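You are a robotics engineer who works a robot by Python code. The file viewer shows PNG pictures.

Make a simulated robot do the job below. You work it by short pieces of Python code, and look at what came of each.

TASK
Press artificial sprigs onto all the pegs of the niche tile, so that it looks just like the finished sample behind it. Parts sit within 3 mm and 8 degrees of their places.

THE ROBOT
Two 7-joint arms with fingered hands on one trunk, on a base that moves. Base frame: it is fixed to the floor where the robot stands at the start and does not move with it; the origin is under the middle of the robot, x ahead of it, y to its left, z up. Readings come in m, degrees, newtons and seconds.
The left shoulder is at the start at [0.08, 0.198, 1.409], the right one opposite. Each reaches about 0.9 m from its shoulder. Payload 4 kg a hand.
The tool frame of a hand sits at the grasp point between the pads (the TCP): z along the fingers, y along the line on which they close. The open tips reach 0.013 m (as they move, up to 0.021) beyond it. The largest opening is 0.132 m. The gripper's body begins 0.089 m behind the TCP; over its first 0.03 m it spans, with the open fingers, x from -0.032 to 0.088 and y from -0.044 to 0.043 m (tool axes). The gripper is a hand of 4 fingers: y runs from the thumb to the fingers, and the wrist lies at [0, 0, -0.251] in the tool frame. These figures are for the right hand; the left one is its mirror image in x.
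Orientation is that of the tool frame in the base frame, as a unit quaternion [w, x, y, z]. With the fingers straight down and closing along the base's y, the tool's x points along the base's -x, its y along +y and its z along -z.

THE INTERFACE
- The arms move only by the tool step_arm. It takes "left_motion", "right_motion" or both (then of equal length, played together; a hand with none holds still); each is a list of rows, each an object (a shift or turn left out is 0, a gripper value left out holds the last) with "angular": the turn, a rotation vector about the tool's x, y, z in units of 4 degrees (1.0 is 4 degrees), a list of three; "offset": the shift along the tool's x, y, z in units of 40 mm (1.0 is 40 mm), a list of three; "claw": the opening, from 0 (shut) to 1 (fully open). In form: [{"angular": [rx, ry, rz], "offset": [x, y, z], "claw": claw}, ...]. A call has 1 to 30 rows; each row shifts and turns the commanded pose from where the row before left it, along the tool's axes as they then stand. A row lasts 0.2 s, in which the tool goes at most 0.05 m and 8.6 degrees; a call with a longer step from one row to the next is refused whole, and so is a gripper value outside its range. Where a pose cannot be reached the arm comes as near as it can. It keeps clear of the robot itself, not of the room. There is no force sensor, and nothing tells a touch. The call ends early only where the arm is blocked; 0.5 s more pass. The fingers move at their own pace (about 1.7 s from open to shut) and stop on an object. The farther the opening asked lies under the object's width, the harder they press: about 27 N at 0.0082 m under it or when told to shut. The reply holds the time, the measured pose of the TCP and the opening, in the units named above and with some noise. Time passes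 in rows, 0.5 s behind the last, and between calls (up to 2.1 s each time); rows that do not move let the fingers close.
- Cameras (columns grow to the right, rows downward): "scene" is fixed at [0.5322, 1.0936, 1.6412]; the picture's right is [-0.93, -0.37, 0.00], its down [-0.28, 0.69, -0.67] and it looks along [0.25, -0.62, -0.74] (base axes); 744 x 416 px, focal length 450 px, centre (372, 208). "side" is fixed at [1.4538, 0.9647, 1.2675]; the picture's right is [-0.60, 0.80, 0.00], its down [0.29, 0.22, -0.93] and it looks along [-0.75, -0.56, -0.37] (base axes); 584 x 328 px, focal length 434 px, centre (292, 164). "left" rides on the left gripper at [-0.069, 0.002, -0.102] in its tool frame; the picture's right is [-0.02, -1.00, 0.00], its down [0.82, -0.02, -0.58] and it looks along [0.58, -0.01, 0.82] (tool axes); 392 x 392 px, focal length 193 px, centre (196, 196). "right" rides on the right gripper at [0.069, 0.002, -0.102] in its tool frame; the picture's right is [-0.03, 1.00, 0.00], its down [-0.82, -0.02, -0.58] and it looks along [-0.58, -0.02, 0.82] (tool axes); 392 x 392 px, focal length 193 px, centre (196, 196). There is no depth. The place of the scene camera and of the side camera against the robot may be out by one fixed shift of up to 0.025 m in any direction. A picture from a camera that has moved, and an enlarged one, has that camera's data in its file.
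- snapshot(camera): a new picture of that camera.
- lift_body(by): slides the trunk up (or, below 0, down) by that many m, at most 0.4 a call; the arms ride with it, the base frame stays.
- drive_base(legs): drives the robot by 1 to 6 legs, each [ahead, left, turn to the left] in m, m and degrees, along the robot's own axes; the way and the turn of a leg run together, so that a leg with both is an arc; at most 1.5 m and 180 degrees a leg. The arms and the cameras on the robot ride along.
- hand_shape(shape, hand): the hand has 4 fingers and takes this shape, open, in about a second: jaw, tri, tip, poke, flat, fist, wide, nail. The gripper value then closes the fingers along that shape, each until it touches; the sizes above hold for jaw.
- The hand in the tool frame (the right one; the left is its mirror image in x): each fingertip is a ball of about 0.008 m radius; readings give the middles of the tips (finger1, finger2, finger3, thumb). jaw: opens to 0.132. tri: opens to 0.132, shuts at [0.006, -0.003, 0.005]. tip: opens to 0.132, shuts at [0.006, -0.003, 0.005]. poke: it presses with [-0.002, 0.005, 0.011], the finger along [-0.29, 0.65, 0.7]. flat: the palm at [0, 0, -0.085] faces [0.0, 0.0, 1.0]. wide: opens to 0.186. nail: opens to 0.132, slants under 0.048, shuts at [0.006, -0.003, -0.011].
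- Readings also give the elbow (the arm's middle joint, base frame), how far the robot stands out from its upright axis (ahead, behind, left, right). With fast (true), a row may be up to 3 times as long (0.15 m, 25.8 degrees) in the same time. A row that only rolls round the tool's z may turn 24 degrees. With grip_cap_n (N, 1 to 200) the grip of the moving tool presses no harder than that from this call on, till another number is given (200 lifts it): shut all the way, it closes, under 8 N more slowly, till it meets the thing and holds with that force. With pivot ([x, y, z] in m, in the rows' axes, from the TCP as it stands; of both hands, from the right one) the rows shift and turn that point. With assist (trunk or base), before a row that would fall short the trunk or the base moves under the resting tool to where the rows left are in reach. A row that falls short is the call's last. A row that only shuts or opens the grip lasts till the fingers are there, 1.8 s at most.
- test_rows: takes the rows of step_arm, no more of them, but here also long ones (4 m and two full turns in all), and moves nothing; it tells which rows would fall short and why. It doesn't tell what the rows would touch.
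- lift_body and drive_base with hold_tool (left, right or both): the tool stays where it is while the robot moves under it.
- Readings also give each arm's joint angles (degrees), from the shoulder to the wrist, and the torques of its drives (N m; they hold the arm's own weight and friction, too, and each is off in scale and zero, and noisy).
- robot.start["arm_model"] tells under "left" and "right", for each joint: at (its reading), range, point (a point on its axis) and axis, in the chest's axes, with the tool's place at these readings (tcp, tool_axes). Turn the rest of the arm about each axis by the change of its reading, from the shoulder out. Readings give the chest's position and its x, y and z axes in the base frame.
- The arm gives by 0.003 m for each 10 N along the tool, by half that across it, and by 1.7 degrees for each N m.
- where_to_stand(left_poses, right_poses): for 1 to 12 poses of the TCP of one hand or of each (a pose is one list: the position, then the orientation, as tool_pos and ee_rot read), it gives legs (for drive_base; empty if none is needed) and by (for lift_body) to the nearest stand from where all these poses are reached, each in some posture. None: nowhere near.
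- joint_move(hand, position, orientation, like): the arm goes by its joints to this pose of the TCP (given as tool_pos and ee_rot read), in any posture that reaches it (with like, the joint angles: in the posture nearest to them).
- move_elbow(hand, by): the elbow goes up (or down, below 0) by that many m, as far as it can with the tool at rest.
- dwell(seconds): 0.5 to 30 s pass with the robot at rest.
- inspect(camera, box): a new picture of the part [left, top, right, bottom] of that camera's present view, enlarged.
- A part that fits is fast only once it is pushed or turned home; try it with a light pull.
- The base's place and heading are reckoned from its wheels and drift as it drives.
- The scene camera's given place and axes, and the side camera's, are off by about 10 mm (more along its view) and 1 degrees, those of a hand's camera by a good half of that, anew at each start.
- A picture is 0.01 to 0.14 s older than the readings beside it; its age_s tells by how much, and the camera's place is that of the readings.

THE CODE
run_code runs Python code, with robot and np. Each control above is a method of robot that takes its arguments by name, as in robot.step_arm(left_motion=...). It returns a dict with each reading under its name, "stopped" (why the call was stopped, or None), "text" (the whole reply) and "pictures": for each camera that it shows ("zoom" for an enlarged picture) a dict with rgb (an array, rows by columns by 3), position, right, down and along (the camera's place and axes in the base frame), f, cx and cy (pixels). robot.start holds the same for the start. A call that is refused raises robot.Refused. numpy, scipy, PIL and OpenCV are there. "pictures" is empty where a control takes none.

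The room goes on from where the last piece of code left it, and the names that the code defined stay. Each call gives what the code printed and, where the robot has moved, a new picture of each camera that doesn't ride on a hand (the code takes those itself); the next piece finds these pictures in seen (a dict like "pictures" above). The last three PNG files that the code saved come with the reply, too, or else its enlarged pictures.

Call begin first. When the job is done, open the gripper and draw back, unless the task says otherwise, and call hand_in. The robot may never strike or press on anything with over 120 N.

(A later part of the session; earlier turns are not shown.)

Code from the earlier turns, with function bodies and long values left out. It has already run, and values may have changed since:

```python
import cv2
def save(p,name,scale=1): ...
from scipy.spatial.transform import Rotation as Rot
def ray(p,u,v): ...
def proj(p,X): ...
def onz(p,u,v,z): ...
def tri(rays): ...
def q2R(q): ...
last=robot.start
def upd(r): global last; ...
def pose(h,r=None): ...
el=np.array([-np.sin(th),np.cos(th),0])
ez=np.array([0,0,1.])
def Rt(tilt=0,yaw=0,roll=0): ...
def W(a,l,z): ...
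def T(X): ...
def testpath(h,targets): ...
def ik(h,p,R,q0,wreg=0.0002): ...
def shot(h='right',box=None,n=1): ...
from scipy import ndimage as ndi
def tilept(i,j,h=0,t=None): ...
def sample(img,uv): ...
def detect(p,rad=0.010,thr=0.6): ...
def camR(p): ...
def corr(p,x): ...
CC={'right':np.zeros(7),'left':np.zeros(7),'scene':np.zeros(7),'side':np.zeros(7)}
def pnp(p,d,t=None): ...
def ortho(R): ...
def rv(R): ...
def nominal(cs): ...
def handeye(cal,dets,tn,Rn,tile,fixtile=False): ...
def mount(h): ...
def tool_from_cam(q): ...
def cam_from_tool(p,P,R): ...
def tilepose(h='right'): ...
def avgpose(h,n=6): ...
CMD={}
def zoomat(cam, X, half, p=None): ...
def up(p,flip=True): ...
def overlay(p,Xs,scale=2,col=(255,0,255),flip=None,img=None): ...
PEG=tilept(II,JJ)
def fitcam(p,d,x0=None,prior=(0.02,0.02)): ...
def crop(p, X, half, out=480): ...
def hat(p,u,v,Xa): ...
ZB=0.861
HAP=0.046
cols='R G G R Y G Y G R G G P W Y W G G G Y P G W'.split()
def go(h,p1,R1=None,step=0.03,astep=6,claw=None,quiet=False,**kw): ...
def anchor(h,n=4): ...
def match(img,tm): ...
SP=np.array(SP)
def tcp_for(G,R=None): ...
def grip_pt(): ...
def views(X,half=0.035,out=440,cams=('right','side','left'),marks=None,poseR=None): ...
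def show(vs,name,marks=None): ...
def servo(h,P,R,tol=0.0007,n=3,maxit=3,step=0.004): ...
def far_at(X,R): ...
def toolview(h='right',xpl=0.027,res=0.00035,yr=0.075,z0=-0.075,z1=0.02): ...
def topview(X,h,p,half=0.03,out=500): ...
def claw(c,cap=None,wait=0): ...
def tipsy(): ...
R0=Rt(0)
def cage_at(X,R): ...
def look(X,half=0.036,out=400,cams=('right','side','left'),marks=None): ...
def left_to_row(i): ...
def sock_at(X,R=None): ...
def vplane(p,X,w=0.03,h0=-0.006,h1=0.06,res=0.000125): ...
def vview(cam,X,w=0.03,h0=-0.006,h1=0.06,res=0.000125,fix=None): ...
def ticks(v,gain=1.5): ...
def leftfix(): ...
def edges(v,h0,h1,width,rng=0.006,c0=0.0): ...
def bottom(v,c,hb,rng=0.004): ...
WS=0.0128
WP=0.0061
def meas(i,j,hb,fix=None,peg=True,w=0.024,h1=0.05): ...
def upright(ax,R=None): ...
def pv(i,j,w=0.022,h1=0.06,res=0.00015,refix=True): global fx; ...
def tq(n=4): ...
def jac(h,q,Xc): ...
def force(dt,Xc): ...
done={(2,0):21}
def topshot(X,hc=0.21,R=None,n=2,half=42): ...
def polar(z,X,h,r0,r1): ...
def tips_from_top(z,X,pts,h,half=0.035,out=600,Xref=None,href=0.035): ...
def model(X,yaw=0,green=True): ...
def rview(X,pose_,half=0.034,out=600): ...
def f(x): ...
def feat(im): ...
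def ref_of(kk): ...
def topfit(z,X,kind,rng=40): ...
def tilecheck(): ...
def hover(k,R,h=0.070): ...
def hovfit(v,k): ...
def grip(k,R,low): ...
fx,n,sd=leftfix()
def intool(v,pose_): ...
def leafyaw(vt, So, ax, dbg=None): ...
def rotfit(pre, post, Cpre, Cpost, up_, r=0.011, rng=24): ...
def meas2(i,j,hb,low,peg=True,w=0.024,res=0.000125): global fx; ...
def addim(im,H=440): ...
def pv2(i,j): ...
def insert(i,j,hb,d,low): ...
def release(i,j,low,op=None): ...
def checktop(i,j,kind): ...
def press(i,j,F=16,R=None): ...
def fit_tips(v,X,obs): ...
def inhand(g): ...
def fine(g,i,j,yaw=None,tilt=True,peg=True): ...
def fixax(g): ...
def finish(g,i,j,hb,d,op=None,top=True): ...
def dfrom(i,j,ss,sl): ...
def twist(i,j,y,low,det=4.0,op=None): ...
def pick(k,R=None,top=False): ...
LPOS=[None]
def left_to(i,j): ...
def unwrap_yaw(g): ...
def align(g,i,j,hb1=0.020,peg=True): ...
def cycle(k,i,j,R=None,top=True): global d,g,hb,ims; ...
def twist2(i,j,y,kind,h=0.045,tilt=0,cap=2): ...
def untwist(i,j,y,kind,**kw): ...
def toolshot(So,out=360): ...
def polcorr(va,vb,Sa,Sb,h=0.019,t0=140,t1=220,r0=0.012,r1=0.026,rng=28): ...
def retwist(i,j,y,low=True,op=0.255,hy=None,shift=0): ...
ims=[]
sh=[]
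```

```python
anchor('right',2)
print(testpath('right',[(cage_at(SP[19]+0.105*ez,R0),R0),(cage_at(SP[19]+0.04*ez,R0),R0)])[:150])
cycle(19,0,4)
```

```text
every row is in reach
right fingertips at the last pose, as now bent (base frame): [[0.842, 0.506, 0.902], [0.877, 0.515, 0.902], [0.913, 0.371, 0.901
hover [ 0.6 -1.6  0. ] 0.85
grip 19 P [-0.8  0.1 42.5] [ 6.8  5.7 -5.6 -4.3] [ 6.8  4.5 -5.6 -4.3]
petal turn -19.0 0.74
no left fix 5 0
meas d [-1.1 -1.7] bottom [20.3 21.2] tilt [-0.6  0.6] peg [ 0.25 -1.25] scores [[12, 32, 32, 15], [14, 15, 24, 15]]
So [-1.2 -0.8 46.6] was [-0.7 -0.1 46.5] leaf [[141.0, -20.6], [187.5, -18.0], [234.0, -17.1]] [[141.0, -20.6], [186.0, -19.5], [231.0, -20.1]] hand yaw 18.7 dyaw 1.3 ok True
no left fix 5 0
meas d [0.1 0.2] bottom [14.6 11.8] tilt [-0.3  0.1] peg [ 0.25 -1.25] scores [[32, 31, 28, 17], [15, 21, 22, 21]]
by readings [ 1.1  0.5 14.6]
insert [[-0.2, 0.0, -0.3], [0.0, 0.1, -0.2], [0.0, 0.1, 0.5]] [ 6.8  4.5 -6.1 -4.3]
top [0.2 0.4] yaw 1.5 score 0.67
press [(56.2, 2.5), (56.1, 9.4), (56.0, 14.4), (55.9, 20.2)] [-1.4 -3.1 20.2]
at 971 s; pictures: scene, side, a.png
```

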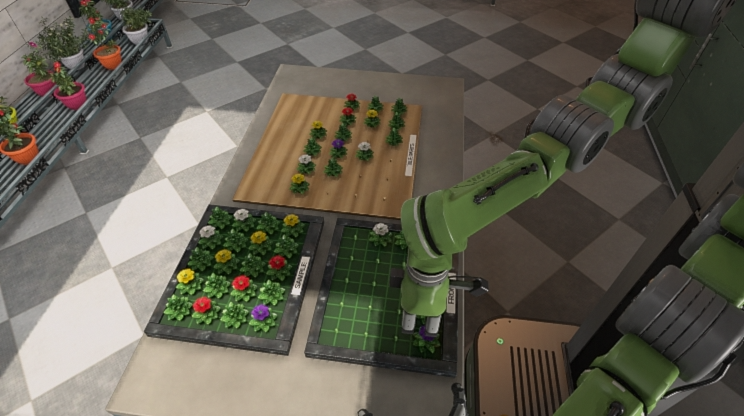

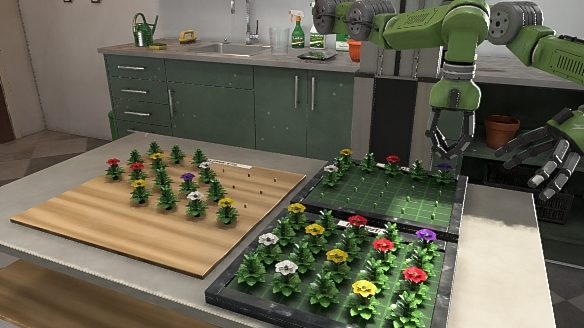

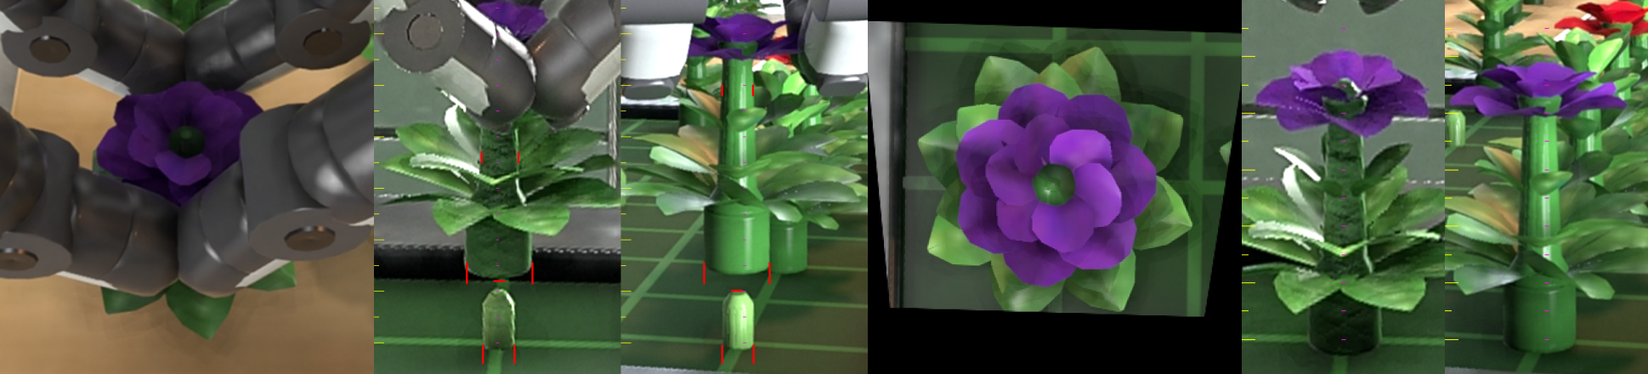

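```python
ODO=[np.eye(3),np.zeros(3)]
def pose(h,r=None):
    r=r or last
    return ODO[0]@np.array(r[h+'_tool_pos'])+ODO[1],ODO[0]@q2R(r[h+'_ee_rot'])
def shot(h='right',box=None,n=1):
    r=robot.snapshot(camera=h) if box is None else robot.inspect(camera=h,box=[float(b) for b in box])
    p=dict(r['pictures'][h if box is None else 'zoom']);p['cam']=h
    if h in('left','right'):
        p['position']=ODO[0]@p['position']+ODO[1]
        for n_ in('right','down','along'):p[n_]=ODO[0]@p[n_]
        p['tool']=pose(h)
    return p
def regist():
    out=[]
    for t in [(0.84,0.47,0.99),(0.86,0.52,0.98),(0.87,0.43,0.99),(0.85,0.50,1.02)]:
        go('right',W(*t),R0,claw=1,quiet=True);claw(1)
        P_,R_=avgpose('right',4);p,R,n,sd=tilepose();out.append((P_,p,rv(R@R_.T)))
        print(np.round(T(p-P_)*1000,1),np.round(np.degrees(T(rv(R@R_.T))),2),n,round(sd,2))
    return out
go('right',CMD['right'][0]+0.05*ez)
before=regist()
go('right',W(0.78,0.40,1.02),R0);go('left',CMD['left'][0]+0.03*ez,step=0.01)
r=upd(robot.drive_base(legs=[[0.07,0,0]]));print(r['stopped'],r['robot x, y, heading'])
anchor('right',3);anchor('left',3);LPOS[0]=None
after=regist()
```

```text
[-0.2 -0.3  0.4] [ 0.01  0.27 -0.04] 22 0.16
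[ 0.6 -0.7 -0.4] [-0.34  0.36 -0.14] 17 0.17
[-0.4  0.5 -0.1] [-0.09  0.02 -0.07] 19 0.17
[1.  0.3 0.1] [-0.17  0.51 -0.14] 22 0.17
None [0.2542, 0.4404, 13.7]
[ 0.3 -0.3  0. ] [-0.09  0.28 -0.02] 24 0.16
[ 1.   0.2 -0.5] [-0.25  0.37 -0.11] 17 0.17
[-0.1 -0.3  0.5] [-0.01 -0.02 -0.05] 20 0.19
[ 1.   0.2 -0.4] [-0.12  0.32 -0.03] 21 0.14
at 1010 s; pictures: scene, side
```

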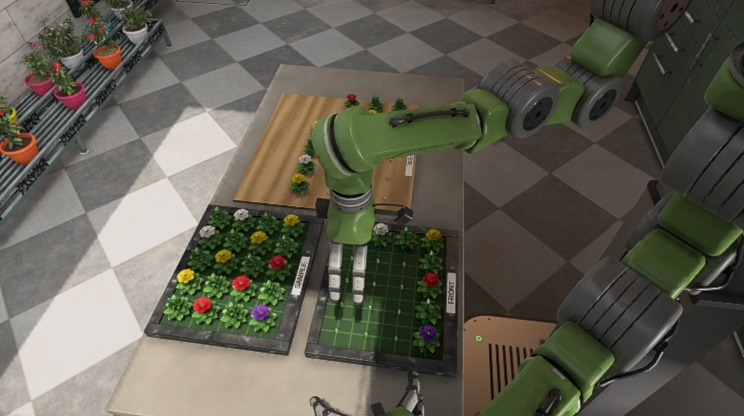

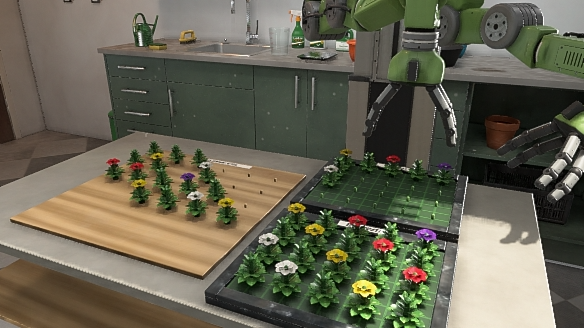

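```python
HG=0.0155
def pick(k,R=None,psi=0):
    R=R0 if R is None else R;low=cols[k]=='G'
    for it in range(2):
        v=hover(k,R)
        X,sc=hovfit(v,k);print('hover',np.round(T(X-SP[k])*1000,1),round(float(sc),2));e=np.linalg.norm(X-SP[k])
        if sc<0.45: addim(v['rgb']);raise RuntimeError('poor hover match')
        SP[k]=X
        if e<0.003: break
    if psi:
        R=Rt(0,psi);go('right',cage_at(SP[k]+0.07*ez,R),R,astep=6);anchor('right',2)
    g=grip(k,R,low);g['psi']=psi;addim(np.hstack([overlay(v,[SP[k]+HAP*ez],1),g['pre']['rgb'],g['post']['rgb']]),300)
    return g
def meas2(i,j,hb,low,peg=True,w=0.024,res=0.000125,rng=0.004):
    global fx
    f_,n,sd=leftfix()
    fx=f_ if (n>=7 and sd<0.4) else FX0
    h1=hb+0.052
    vv=[vview('side',PEG[i,j],w=w,h1=h1),vview('left',PEG[i,j],fix=fx,w=w,h1=h1)];out=[];im=[]
    for n,v in enumerate(vv):
        pc,ps=edges(v,0.0005,min(0.0065,hb-0.005),WP,rng=0.0005 if n==0 else 0.002,c0=0.00015 if n==0 else 0) if (peg is True or (peg=='left' and n==1) or (peg=='side' and n==0)) else (0.00015 if n==0 else -0.0002,0)
        c,sc=edges(v,hb+0.0005,hb+0.005,WS,rng=rng,c0=pc)
        b,bs,off=bottom(v,c,hb,0.0022)
        s0,s1,sw=((0.022,0.040,0.0066) if low else (0.017,0.026,0.0072)) if n==0 else ((0.021,0.027,0.0070) if low else (0.030,0.039,0.0060))
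        st,ss=edges(v,hb+s0,hb+s1,sw,rng=0.0035 if n==0 else 0.0025,c0=c)
        out.append((c,pc,b,(st-c)/((s0+s1)/2-0.003),sc,ps,bs,ss));I=ticks(v);r=v['res']
        px=lambda s,h:(int(round((s-v['s'][0])/r)),int(round((v['h'][0]-h)/r)))
        for sg in(-1,1):
            cv2.line(I,px(c+sg*WS/2,hb-0.003),px(c+sg*WS/2,hb+0.001),(255,0,0),2)
            cv2.line(I,px(pc+sg*WP/2,-0.004),px(pc+sg*WP/2,-0.0005),(255,0,0),2)
            cv2.line(I,px(st+sg*sw/2,hb+(s0+s1)/2-0.001),px(st+sg*sw/2,hb+(s0+s1)/2+0.001),(255,0,0),2)
        cv2.line(I,px(c-0.001,b-off),px(c+0.001,b-off),(255,0,0),2);im.append(I)
    out=np.array(out);A=np.array([v['rt'][:2] for v in vv]);d=np.r_[np.linalg.solve(A,out[:,0]-out[:,1]),0]
    axw=np.r_[np.linalg.solve(A,out[:,3]),1];axw/=np.linalg.norm(axw)
    print('meas d',np.round(T(d)[:2]*1000,1),'bottom',np.round(out[:,2]*1000,1),'tilt',np.round(np.degrees(T(axw)[:2]),1),'peg',np.round(out[:,1]*1000,2),'scores',np.round(out[:,4:]*100).astype(int).tolist(),'' if fx is not FX0 else 'nofix')
    return d,out,axw,np.hstack(im)
FX0=np.zeros(7)
def align(g,i,j,hb1=0.020,peg=True):
    left_to(i,j)
    low=g['low'];So=g['So'];pre_t,post_t,Pg=inhand(g);up_=g['R'].T@ez
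    y0=-g['psi']
    if not low: a_,sc_=unwrap_yaw(g);y0+=a_;print('petal turn',a_,round(float(sc_),2))
    def ly(So,ax):
        l=[(float(x[0]),float((x[2]-y0+22.5)%45-22.5+y0)) for x in leafyaw(post_t,So,ax) if 140<x[0]<235];return (float(np.mean([x[1] for x in l])) if l else None),np.round(l,1).tolist()
    y1,l1=ly(np.array([0,0,So[2]]),np.array([0,0,-1.]));y1=y0 if y1 is None else y1
    Rp=Rt(0,-y1)
    go('right',PEG[i,j]+0.072*ez-Rp@So,Rp,step=0.025,quiet=True);anchor('right',1)
    go('right',PEG[i,j]+hb1*ez-Rp@So,Rp,step=0.008)
    P_,R_=servo('right',PEG[i,j]+hb1*ez-Rp@So,Rp,tol=0.0012,n=3,maxit=1);CMD['right']=(P_,R_)
    d,o,axw,im=meas2(i,j,hb1,low,peg=peg);addim(im)
    bb=o[:,2];hb=bb.mean() if abs(bb[0]-bb[1])<0.001 else bb[np.argmin(abs(bb-hb1))]
    g['So2']=R_.T@(PEG[i,j]+d+hb*ez-P_);g['ax']=R_.T@axw
    y2,l2=ly(g['So2'],g['ax']);hy=np.degrees(np.arctan2(*T(-R_[:,0])[1::-1]))
    g['dyaw']=-(y2+hy) if y2 is not None else 0
    g['ok']=np.linalg.norm((g['So2']-So)[:2])<0.0035 and o[:,4].min()>0.09 and np.degrees(np.arccos((R_@g['ax'])[2]))<4.5 and abs(g['dyaw'])<6
    print('So',np.round(g['So2']*1000,1),'was',np.round(So*1000,1),'leaf',l1,l2,'hand yaw',round(hy,1),'dyaw',round(g['dyaw'],1),'ok',g['ok'])
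    return g
ims=[];g=pick(9,psi=15);save(ims[0],'a.png');ims=[]
i,j=1,2;align(g,i,j);save(ims[0],'b.png',1.4)
```

```text
hover [-0.7 -1.   0. ] 0.91
grip 9 G [-0.6  0.2 15.5] [ 20.   19.8 -18.9 -19.4] [ 20.   19.8 -18.9 -19.4]
meas d [-0.6 -0.8] bottom [19.4 18.6] tilt [4.9 1. ] peg [ 0.1  -1.15] scores [[18, 33, 10, 5], [27, 11, 6, 18]] nofix
So [-1.1  0.1 21.1] was [-0.5 -0.4 20.5] leaf [[148.5, -13.1], [189.5, -16.0]] [[152.5, -9.1], [188.0, -17.5]] hand yaw 14.5 dyaw -1.2 ok False
at 1048 s; pictures: scene, side, a.png, b.png
```

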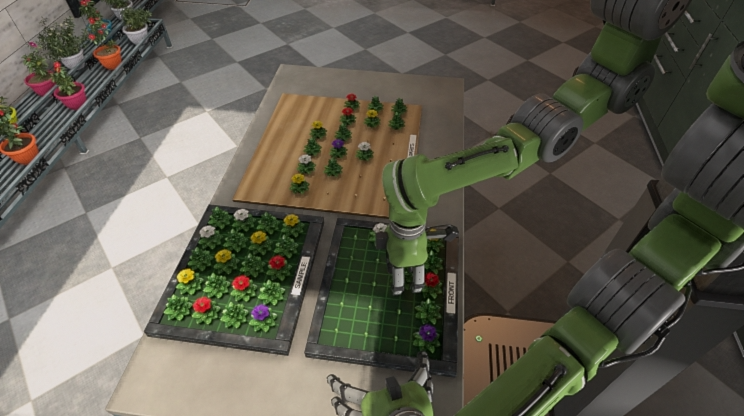

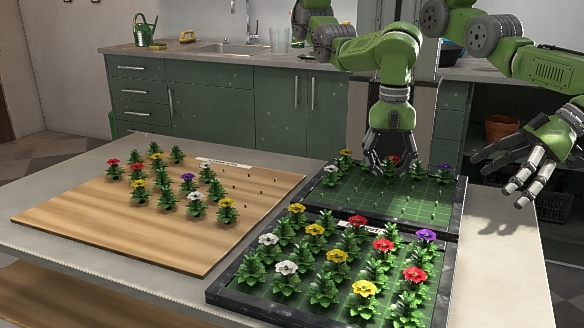

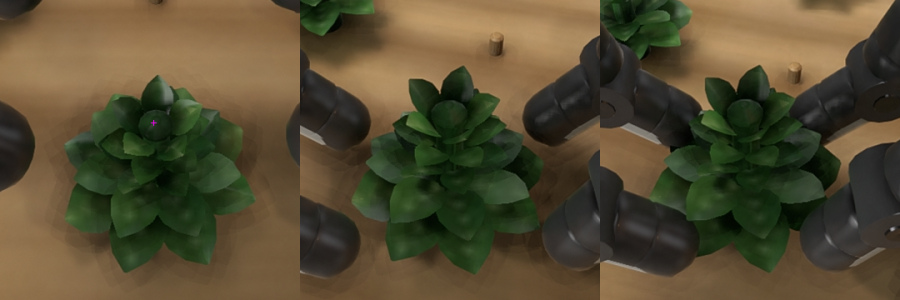

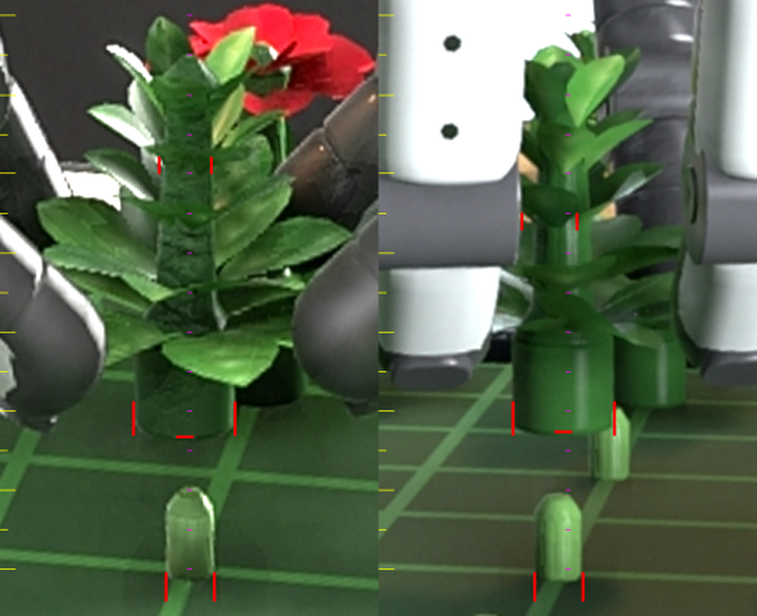

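```python
def edges(v,h0,h1,width,rng=0.006,c0=0.0):
    I=v['im'].astype(np.float32);m=(v['h']>=h0)&(v['h']<=h1)
    L=np.log(I[m]+12);g_=ndi.gaussian_filter1d(L,1.5,axis=1,order=1)
    e=np.linalg.norm(np.median(g_,0),axis=1);e=np.minimum(e,0.25)+0.1*e
    gr=np.median(L[...,1]-np.maximum(L[...,0],L[...,2]),0);gr=np.clip((gr-0.03)/0.12,0.05,1)
    cs=c0+np.arange(-rng,rng,0.00005)
    a=np.interp(cs-width/2,v['s'],e);b=np.interp(cs+width/2,v['s'],e)
    ga=np.mean([np.interp(cs-width/2+x,v['s'],gr) for x in(0.0005,0.0008,0.0011)],0);gb=np.mean([np.interp(cs+width/2-x,v['s'],gr) for x in(0.0005,0.0008,0.0011)],0)
    sc=np.sqrt((a+.002)*(b+.002)*ga*gb)
    n=sc.argmax();return cs[n],sc[n]
ims=[]
d,o,axw,im=meas2(i,j,0.0192,True)
g['ax']=CMD['right'][1].T@ez
hb,d=fine(g,i,j,yaw=0);finish(g,i,j,hb,d)
save(np.hstack(ims),'a.png',0.85)
```

```text
meas d [-0.5 -0.8] bottom [18.8 18.6] tilt [4.9 1. ] peg [ 0.1 -1.1] scores [[16, 29, 9, 7], [25, 11, 6, 19]] nofix
meas d [ 1.3 -0. ] bottom [13.7 13.7] tilt [5.2 1. ] peg [ 0.1 -1. ] scores [[11, 28, 11, 5], [18, 11, 13, 15]] 
meas d [0.2 0.4] bottom [14.4 13.8] tilt [4.8 1.4] peg [ 0.1  -1.05] scores [[11, 29, 18, 4], [20, 13, 19, 18]] nofix
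insert [[0.3, 0.3, -0.3], [1.7, 0.5, 0.8], [1.3, 1.8, 3.5]] [ 20.1  20.2 -17.8 -18.1]
top [0.4 1.2] yaw -1.5 score 0.73
press [(56.0, 1.8), (55.8, 10.3), (55.7, 15.4), (55.6, 19.7)] [-3.1 -2.  19.7]
at 1080 s; pictures: scene, side, a.png
```

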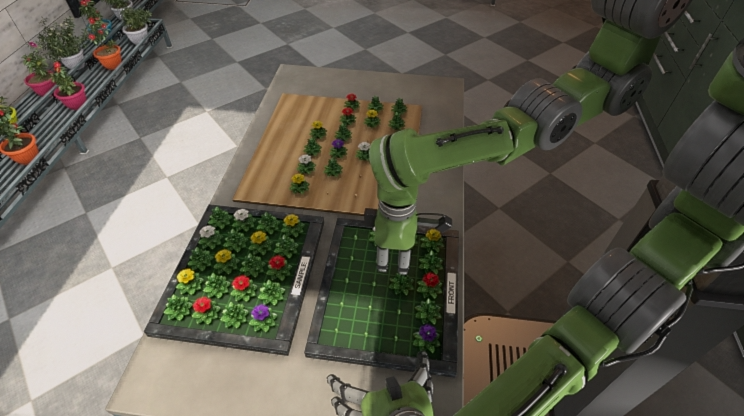

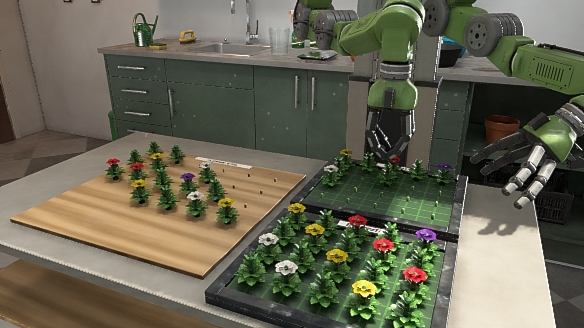

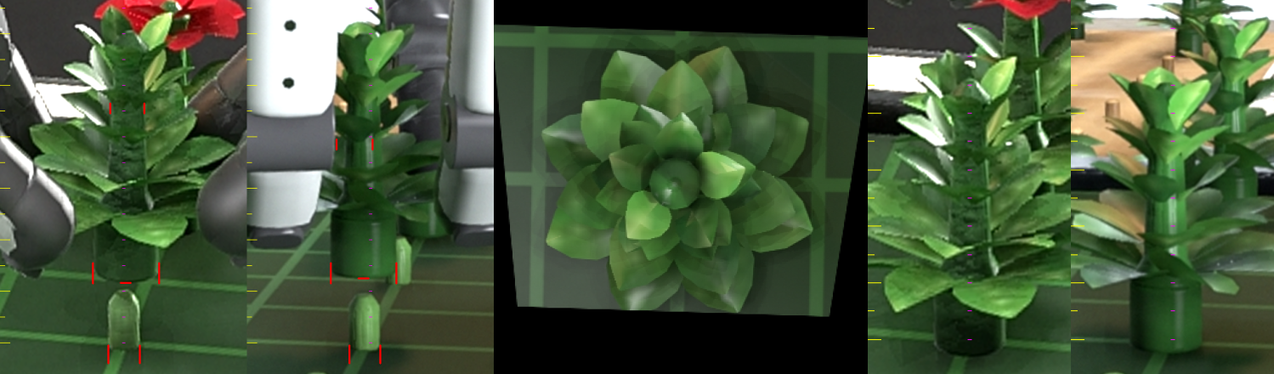

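```python
HG=0.016
def insert(i,j,hb,d,low):
    base=CMD['right'][0]-d;R=CMD['right'][1]
    go('right',base-(hb-0.0125)*ez,R,step=0.001);t0=tq(2);log=[]
    for h in [0.0065,0.003,0.0004]:
        go('right',base-(hb-h)*ez,R,step=0.0015,quiet=True);f_=T(force(tq(2)-t0,PEG[i,j]));log.append(np.round(f_,1).tolist())
        if h>0.001 and (f_[2]>3 or np.linalg.norm(f_[:2])>3.5): print('resistance',log);pv2(i,j);return False
    print('insert',log,tipsy()[0])
    return True
_align=align
def align(g,i,j,hb1=0.020,peg=True):
    _align(g,i,j,hb1,peg)
    if g['low']:
        R_=CMD['right'][1];a=T(R_@g['ax']);rt=T(dfrom(i,j,1,0))
        side=a[0]*(-0.2)+a[1]*0.98 if False else None
        dd=PEG[i,j]-corr(shot('side'),CC['side'])['position'];dd[2]=0;dd/=np.linalg.norm(dd);rs=np.cross(dd,ez)
        t=(R_@g['ax'])@rs;axw=ez+t*rs;g['ax']=R_.T@(axw/np.linalg.norm(axw))
        pre_t,post_t,Pg=inhand(g);y0=-g['psi']
        l=[(x[2]-y0+22.5)%45-22.5+y0 for x in leafyaw(post_t,g['So2'],g['ax']) if 140<x[0]<235];hy=np.degrees(np.arctan2(*T(-R_[:,0])[1::-1]))
        g['dyaw']=-(np.mean(l)+hy) if l else 0
        g['ok']=np.linalg.norm((g['So2']-g['So'])[:2])<0.0035 and abs(np.degrees(t))<4.5 and abs(g['dyaw'])<6
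        print('green: side tilt',round(np.degrees(t),1),'leaf',np.round(l,1),'dyaw',round(g['dyaw'],1),g['ok'])
    return g
def checktop(i,j,kind):
    R=R0 if T(PEG[i,j])[0]<0.80 else Rt(0,-70)
    zt=topshot(PEG[i,j],0.19,R=R);r_=topfit(zt,PEG[i,j],kind);print('top',np.round(T(r_[0]-PEG[i,j])[:2]*1000,1),'yaw',r_[1],'score',round(float(r_[2]),2));addim(r_[3],440);return r_[1]
def cycle(k,i,j,psi=None,top=True):
    global ims,g,hb,d
    ims=[];g=pick(k,psi=(15 if cols[k]=='G' else 0) if psi is None else psi);first=ims[0];ims=[]
    try:
        align(g,i,j)
        if g['ok']:
            hb,d=fine(g,i,j,yaw=g['dyaw']);ims=ims[-1:]
            P_,R_=avgpose('right',2);dp=P_+R_@g['So2']-PEG[i,j];print('by readings',np.round(T(dp)*1000,1))
            if np.linalg.norm((dp-d)[:2])<0.0018 and abs(dp[2]-hb)<0.0025: finish(g,i,j,hb,d,top=top)
            else: print('vision and readings differ')
    finally:
        rest=np.hstack(ims) if ims else first
        f2=cv2.resize(first[:,600:],(440,440));save(np.hstack([f2,rest]) if ims else first,'a.png',0.85)
cycle(5,1,4)
```

```text
hover [-0.7 -1.   0. ] 0.89
grip 5 G [ 0.3  0.7 15.8] [ 20.   19.7 -20.4 -20.3] [ 20.5  19.6 -19.3 -20.3]
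meas d [ 3.3 -0.2] bottom [17.8 19.3] tilt [-1.   1.3] peg [ 0.25 -0.  ] scores [[14, 27, 13, 6], [17, 18, 11, 7]] 
So [-1.4 -1.4 22.6] was [ 0.4 -0.6 20.8] leaf [[149.0, -12.6], [189.0, -16.5]] [[147.0, -14.6], [186.5, -19.0]] hand yaw 14.6 dyaw 2.2 ok True
green: side tilt 1.3 leaf [-14.1 -19. ] dyaw 2.0 True
meas d [-0.8  1.1] bottom [13.6 12.4] tilt [ 0.3 -2. ] peg [ 0.25 -0.  ] scores [[21, 28, 20, 6], [11, 12, 12, 10]] nofix
meas d [-1.   0.4] bottom [13.6 12.4] tilt [ 0.5 -2. ] peg [ 0.25 -0.25] scores [[22, 28, 19, 8], [11, 11, 11, 9]] nofix
meas d [ 0.6 -0.5] bottom [12.4 13.8] tilt [-0.1 -1.9] peg [ 0.2  -0.15] scores [[18, 28, 16, 5], [15, 14, 8, 8]] nofix
by readings [ 1.4 -0.3 12. ]
insert [[-0.5, -0.5, 0.7], [-0.1, -0.6, 0.4], [-0.1, -0.8, 0.7]] [ 19.8  18.7 -19.3 -19.6]
top [-0.4  1.8] yaw -1.0 score 0.69
go err [-0.9217  3.069  -3.4964] 0.13628010181279013
press [(56.2, -0.5), (56.4, 5.3), (56.2, 11.8), (56.1, 16.9)] [-1.5 -4.1 16.9]
at 1152 s; pictures: scene, side, a.png
```

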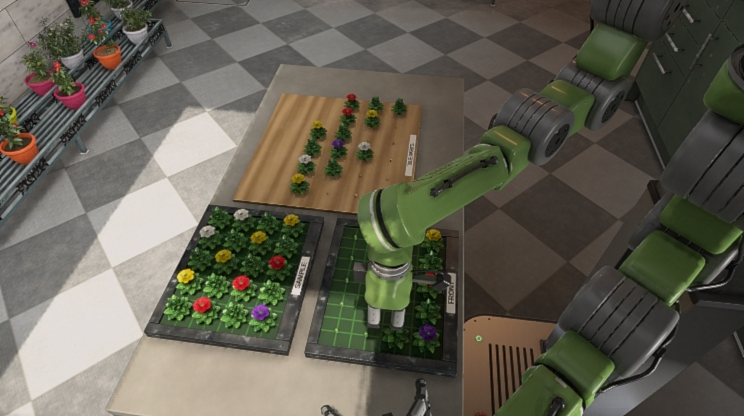

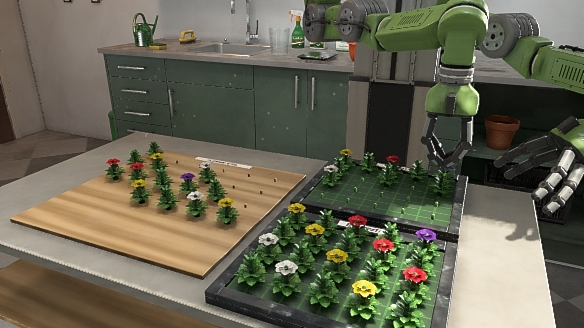

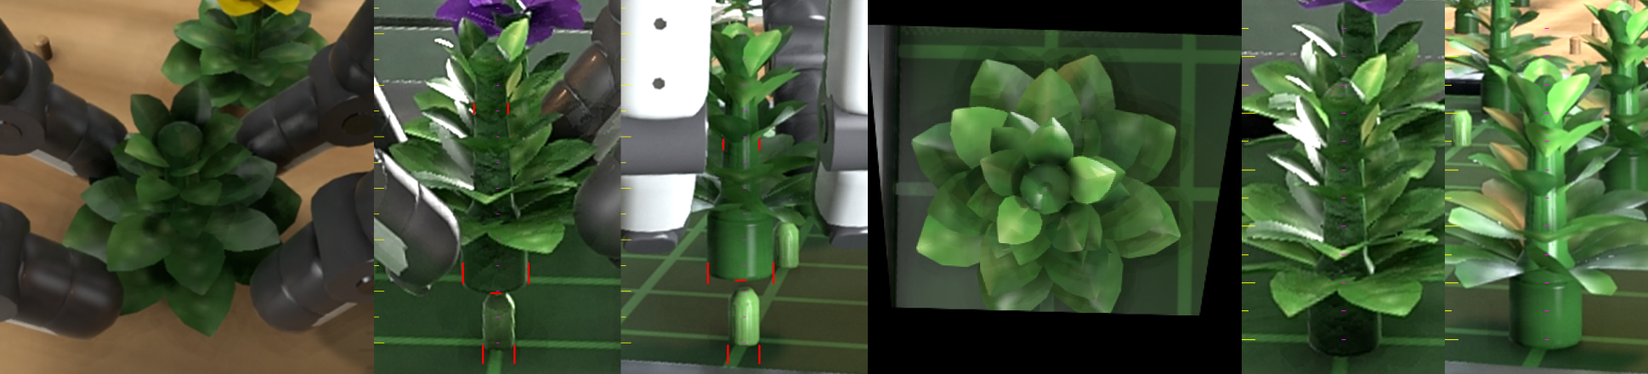

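```python
SP[2]=W(0.817,-0.127,ZB);SP[1]=W(0.885,-0.126,ZB)
Rx=Rt(0,-75)
print(testpath('right',[(cage_at(SP[2]+0.105*ez,R0),R0),(cage_at(SP[2]+0.07*ez,Rx),Rx),(cage_at(SP[2]+0.016*ez,Rx),Rx),(cage_at(SP[2]+0.1*ez,Rx),Rx),(cage_at(PEG[2,1]+0.09*ez,Rx),Rx),(cage_at(PEG[2,1]+0.016*ez,Rx),Rx)])[:300])
_grip=grip
def grip(k,R,low):
    if low: claw(0.285)
    return _grip(k,R,low)
ims=[];g=pick(2,psi=-75);save(ims[0],'a.png');ims=[]
i,j=2,1;align(g,i,j,hb1=0.022);save(ims[0],'b.png',1.4)
```

```text
every row is in reach
right fingertips at the last pose, as now bent (base frame): [[0.697, 0.604, 0.884], [0.714, 0.573, 0.884], [0.706, 0.568, 0.884], [0.688, 0.6, 0.884]]
hover [-0.8  2.8  0. ] 0.86
grip 2 G [-1.2  0.9 16.8] [ 19.5  20.4 -20.9 -17.5] [ 19.4  19.7 -20.7 -18.7]
meas d [-0.1 -0.1] bottom [20.3 19.9] tilt [ 5.4 -0.3] peg [ 0.1  -0.15] scores [[5, 24, 11, 8], [28, 17, 24, 8]] 
So [-1.8  1.1 22.3] was [-1.2  0.9 21.8] leaf [[150.0, 78.4], [195.0, 79.5]] [[157.5, 85.9], [199.0, 83.5]] hand yaw -79.1 dyaw -5.6 ok False
green: side tilt -1.5 leaf [83.4 80.5] dyaw -2.8 True
at 1196 s; pictures: scene, side, a.png, b.png
```

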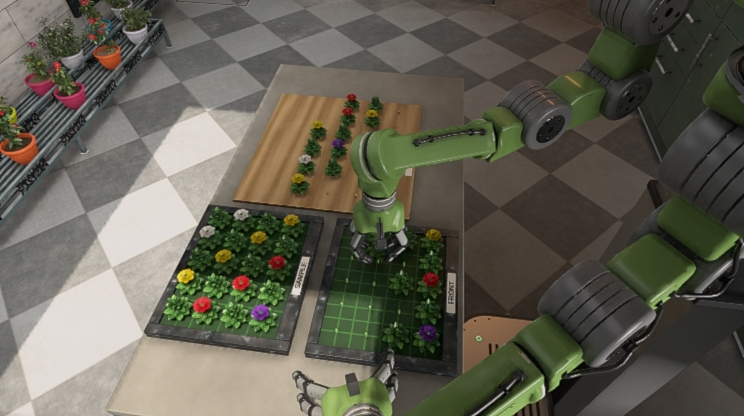

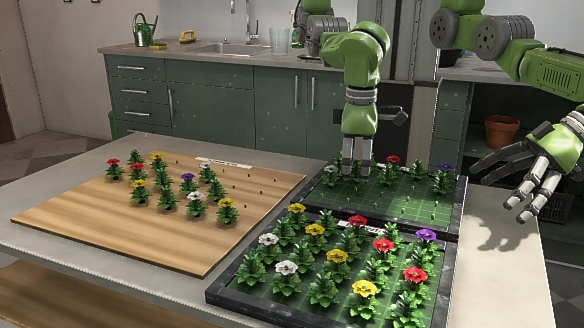

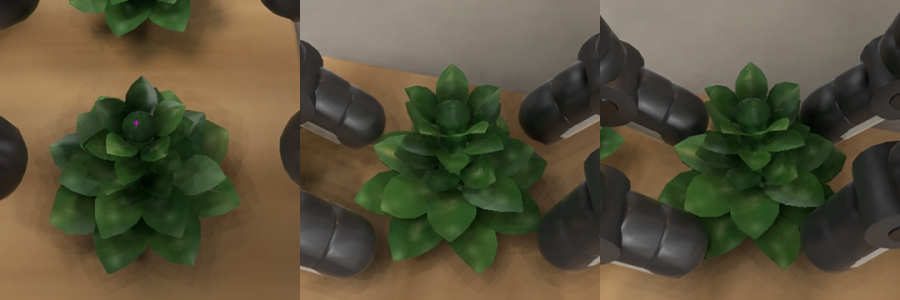

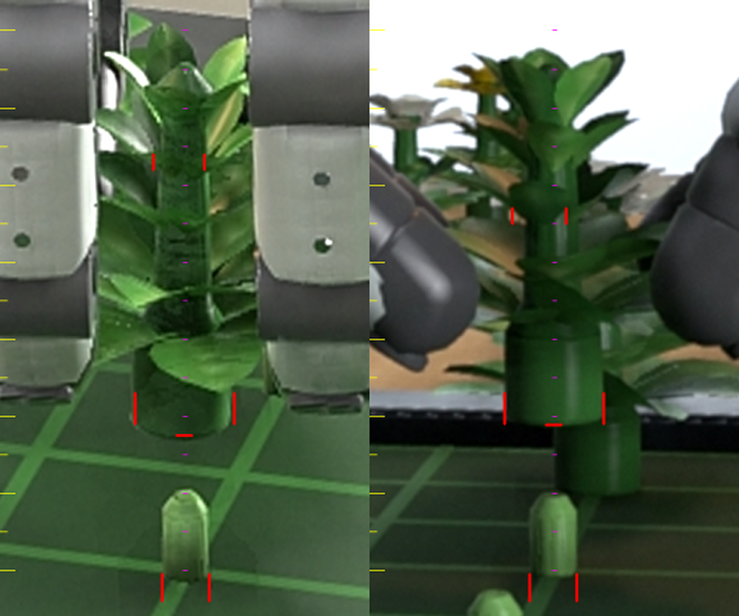

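```python
def fine(g,i,j,yaw=None,tilt=True,peg=True):
    P_,R_=CMD['right'];So=g['So2'];Rp=R_
    if tilt and np.degrees(np.arccos(min(1,(R_@g['ax'])[2])))>1.2: Rp=upright(-g['ax'],R_)
    if yaw: Rp=Rot.from_euler('z',yaw,degrees=True).as_matrix()@Rp
    go('right',PEG[i,j]+0.015*ez-Rp@So,Rp,step=0.003,astep=2)
    for it in range(3):
        hp=(pose('right')[0]+pose('right')[1]@So-PEG[i,j])[2];hp=(hp+0.015)/2
        d,o,axw,im=meas2(i,j,hp,g['low'],peg=peg,rng=0.003)
        if np.linalg.norm(d)<0.0008 or np.linalg.norm(d)>0.003 or it==2: break
        go('right',CMD['right'][0]-d,step=0.002)
    addim(im);bb=o[:,2];hb=bb.mean() if abs(bb[0]-bb[1])<0.001 else bb[np.argmin(abs(bb-hp))]
    return hb,d
ims=[];g['ax']=CMD['right'][1].T@ez
hb,d=fine(g,i,j,yaw=0);finish(g,i,j,hb,d)
save(np.hstack(ims),'a.png',0.85)
```

```text
meas d [ 0.2 -0.6] bottom [14.4 12.5] tilt [ 0.5 -0.4] peg [ 0.1 -0.2] scores [[16, 27, 15, 6], [23, 17, 8, 13]] 
insert [[-0.2, -0.1, -0.1], [-0.5, -0.0, 0.3], [-0.1, -0.2, -0.5]] [ 19.4  19.7 -21.3 -17.4]
top [-0.8  0.2] yaw -2.0 score 0.69
press [(57.2, 0.4), (55.2, 5.6), (54.9, 10.6), (55.7, 15.0), (55.6, 20.2)] [-1.7 -0.9 20.2]
at 1232 s; pictures: scene, side, a.png
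```

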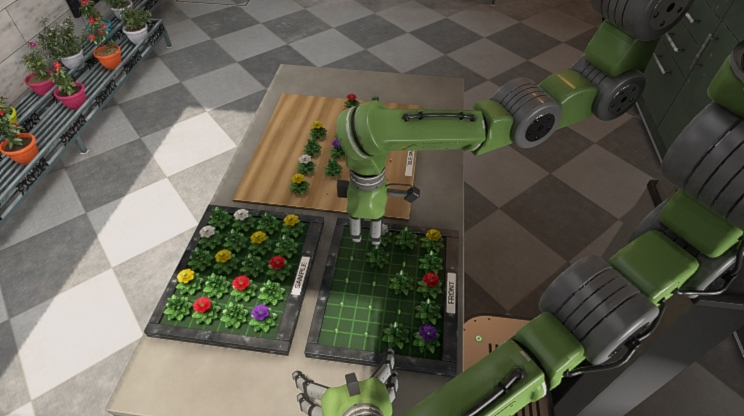

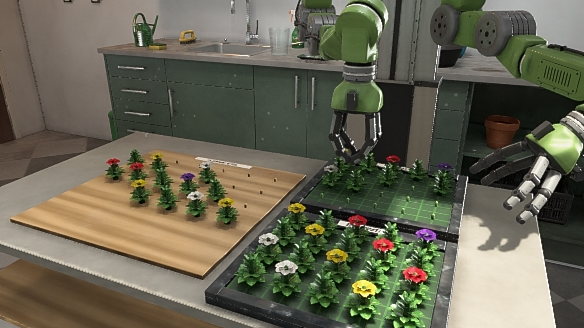

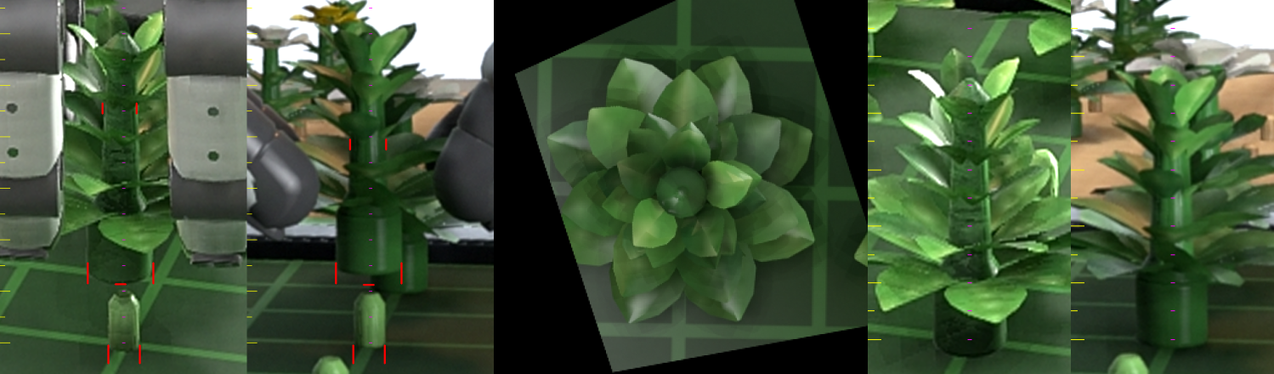

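```python
def leftfix():
    p=corr(shot('left'),CC['left']);uv=proj(p,PEG.reshape(-1,3));c=np.clip((uv.min(0)+uv.max(0))/2,80,312)
    z=corr(shot('left',[round(c[0])-80,round(c[1])-80,round(c[0])+80,round(c[1])+80]),CC['left']);d=detect(z,rad=0.005,thr=0.55)
    if len(d)<5: return np.zeros(7),len(d),0
    x,sd=fitcam(z,d,prior=(0.001,0.0015));e=np.linalg.norm(proj(corr(z,x),tilept(d[:,0],d[:,1]))-d[:,2:4],axis=1);d=d[e<1.2]
    if len(d)<5: return np.zeros(7),len(d),0
    x,sd=fitcam(z,d,x,prior=(0.001,0.0015));return x,len(d)+2,sd*0.6
def meas3(i,j,S,axw):
    global fx
    f_,n,sd=leftfix();fx=f_ if (n>=7 and sd<0.4) else FX0
    hb=S[2]-PEG[i,j][2];vv=[vview('side',PEG[i,j],w=0.024,h1=hb+0.052),vview('left',PEG[i,j],fix=fx,w=0.024,h1=hb+0.052)];out=[];im=[]
    for m,v in enumerate(vv):
        s0,s1,sw=(0.017,0.026,0.0072) if m==0 else (0.032,0.039,0.0060);hm=(s0+s1)/2;p0=0.00015 if m==0 else -0.0002
        st,ss=edges(v,hb+s0,hb+s1,sw,rng=0.002,c0=(S+axw*hm-PEG[i,j])@v['rt']+p0)
        out.append((st-axw@v['rt']*hm-p0,ss));I=ticks(v);r=v['res'];px=lambda s,h:(int(round((s-v['s'][0])/r)),int(round((v['h'][0]-h)/r)))
        for sg in(-1,1): cv2.line(I,px(st+sg*sw/2,hb+hm-0.001),px(st+sg*sw/2,hb+hm+0.001),(255,0,0),2)
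        im.append(I)
    out=np.array(out);d=np.r_[np.linalg.solve(np.array([v['rt'][:2] for v in vv]),out[:,0]),0]
    print('stem d',np.round(T(d)[:2]*1000,1),'readings',np.round(T(S-PEG[i,j])*1000,1),'scores',np.round(out[:,1]*100),'fix',n,round(sd,2))
    return d,np.hstack(im)
def fine_occl(g,i,j):
    P_,R_=CMD['right'];So=g['So2'];Rp=R_
    if np.degrees(np.arccos(min(1,(R_@g['ax'])[2])))>1.2: Rp=upright(-g['ax'],R_)
    Rp=Rot.from_euler('z',g['dyaw'],degrees=True).as_matrix()@Rp
    go('right',PEG[i,j]+0.018*ez-Rp@So,Rp,step=0.005,astep=2)
    go('right',PEG[i,j]+0.015*ez-Rp@So,Rp,step=0.002)
    for it in range(3):
        P_,R_=avgpose('right',4);CMD['right']=(P_,R_);S=P_+R_@So
        dv,im=meas3(i,j,S,R_@g['ax']);dr=(S-PEG[i,j])*[1,1,0];d=0.6*dv+0.4*dr;agree=np.linalg.norm(dv-dr)
        if np.linalg.norm(d)<0.0007 or agree>0.0018 or it==2: break
        go('right',P_-d+(PEG[i,j][2]+0.015-S[2])*ez,R_,step=0.002)
    addim(im);return S[2]-PEG[i,j][2],d,agree
def cycle_occl(k,i,j):
    global ims,g,hb,d
    ims=[];g=pick(k);first=ims[0];ims=[]
    try:
        align(g,i,j,hb1=0.048,peg=False)
        if g['ok']:
            hb,d,agree=fine_occl(g,i,j)
            if agree<0.0018: finish(g,i,j,hb,d)
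            else: print('vision and readings differ')
    finally:
        rest=np.hstack(ims) if ims else first
        f2=cv2.resize(first[:,600:],(440,440));save(np.hstack([f2,rest]) if ims else first,'a.png',0.8)
print(leftfix())
cycle_occl(4,1,1)
```

```text
(array([-0.0011,  0.0007,  0.0012,  0.0001, -0.0002, -0.0011,  0.    ]), 14, np.float64(0.06809003384170581))
hover [ 0.  -4.6  0. ] 0.86
hover [ 0.4 -0.2  0. ] 0.91
grip 4 Y [-0.4  0.6 41.7] [ 7.4  3.4 -7.1 -3.6] [ 6.3  3.4 -7.1 -3.6]
petal turn -23.0 0.73
meas d [-0.3 -0.2] bottom [46.7 46.8] tilt [ 0.5 -1.2] peg [ 0.15 -0.2 ] scores [[16, 0, 32, 17], [28, 0, 18, 30]] 
So [-1.  -0.7 47. ] was [-0.3 -0.6 45.7] leaf [[182.5, -24.1], [227.0, -23.5]] [[179.5, -27.1], [225.0, -25.5]] hand yaw 24.1 dyaw 2.2 ok True
stem d [-0.5 -0.1] readings [ 1.4 -0.5 14.5] scores [17. 19.] fix 10 0.1
vision and readings differ
at 1273 s; pictures: scene, side, a.png
```

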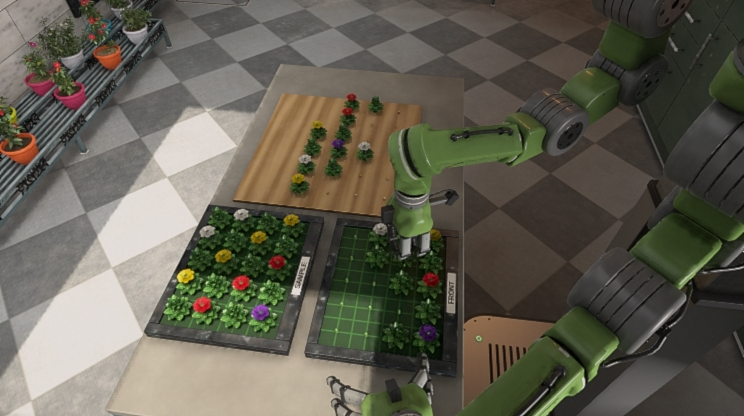

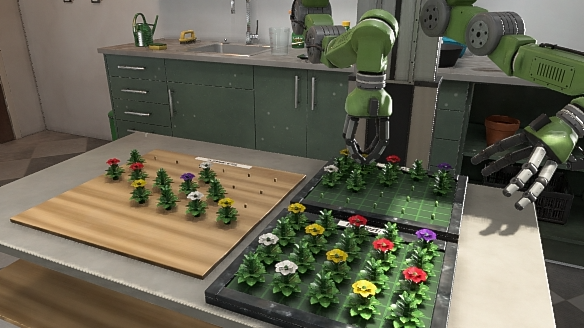

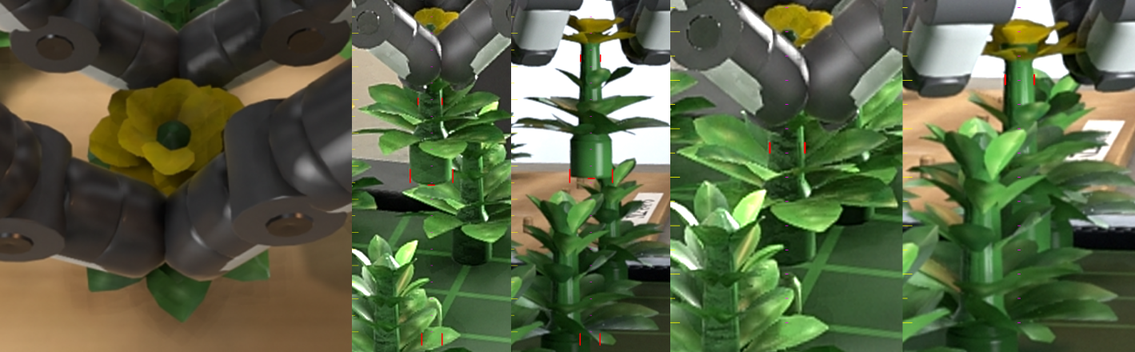

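```python
i,j=1,1
def nbcheck(i,j):
    v=vview('left',PEG[i,j+1],fix=fx,w=0.016,h1=0.052)
    c1,s1=edges(v,0.001,0.010,WS,rng=0.003);c2,s2=edges(v,0.021,0.027,0.007,rng=0.003)
    return np.round([c1*1000,s1*100,c2*1000,s2*100],2),ticks(v)
ims=[]
for it in range(2):
    P_,R_=avgpose('right',6);S=P_+R_@g['So2'];dv,im=meas3(i,j,S,R_@g['ax']);nb,im2=nbcheck(i,j);print(nb,fx*1000,np.degrees(T(R_@g['ax'])))
addim(im,600);addim(im2,600);save(np.hstack(ims),'a.png')
```

```text
stem d [-0.5 -0.1] readings [ 1.4 -0.5 14.5] scores [16. 20.] fix 10 0.1
[ 0.05  7.01 -0.05 12.81] [-1.0139  0.6939  1.0929 -0.2248  0.1073  0.0597  0.    ] [ 0.1849  0.0898 57.2954]
stem d [-0.5 -0.1] readings [ 1.4 -0.5 14.5] scores [16. 20.] fix 10 0.1
[ 0.05  7.61 -0.05 12.7 ] [-1.0232  0.6839  1.1292 -0.2135  0.1169  0.0669  0.    ] [ 0.1849  0.0898 57.2954]
at 1279 s; pictures: scene, side, a.png
```

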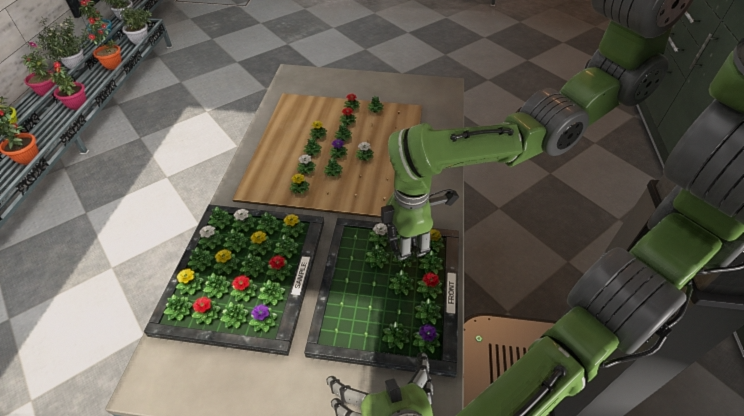

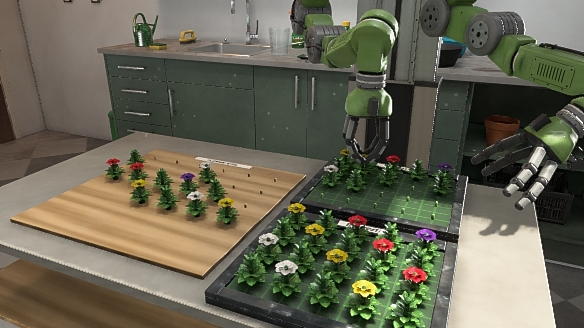

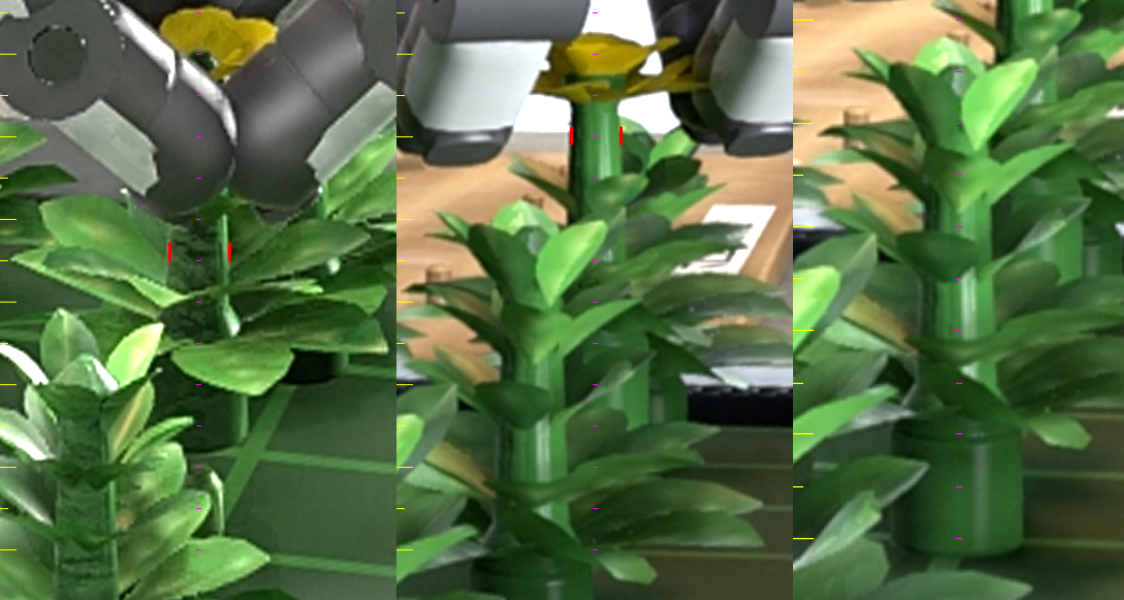

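```python
ims=[]
finish(g,1,1,0.0148,W(-0.0003,-0.0002,0))
save(np.hstack(ims),'a.png',0.85)
def fine_occl(g,i,j):
    P_,R_=CMD['right'];So=g['So2'];Rp=R_
    if np.degrees(np.arccos(min(1,(R_@g['ax'])[2])))>1.2: Rp=upright(-g['ax'],R_)
    Rp=Rot.from_euler('z',g['dyaw'],degrees=True).as_matrix()@Rp
    go('right',PEG[i,j]+0.018*ez-Rp@So,Rp,step=0.005,astep=2)
    go('right',PEG[i,j]+0.015*ez-Rp@So,Rp,step=0.002)
    for it in range(3):
        P_,R_=avgpose('right',1);S=P_+R_@So
        d,im=meas3(i,j,(S+PEG[i,j]+0.015*ez)/2,R_@g['ax']);dr=(S-PEG[i,j])*[1,1,0];agree=np.linalg.norm(d-dr)
        nb=nbcheck(i,j)[0];print('neighbour',nb)
        if abs(nb[2])>0.7: agree=1
        if np.linalg.norm(d)<0.0007 or agree>0.0024 or it==2: break
        go('right',CMD['right'][0]-d,step=0.002)
    addim(im);return (S[2]-PEG[i,j][2]+0.015)/2,d,agree*0.75
```

```text
insert [[0.0, 0.0, -0.1], [-0.4, -0.2, 0.4], [-0.3, -0.1, 0.5]] [ 6.3  3.4 -7.1 -3.6]
top [-0.2  0.4] yaw 10.5 score 0.83
at 1293 s; pictures: scene, side, a.png
```

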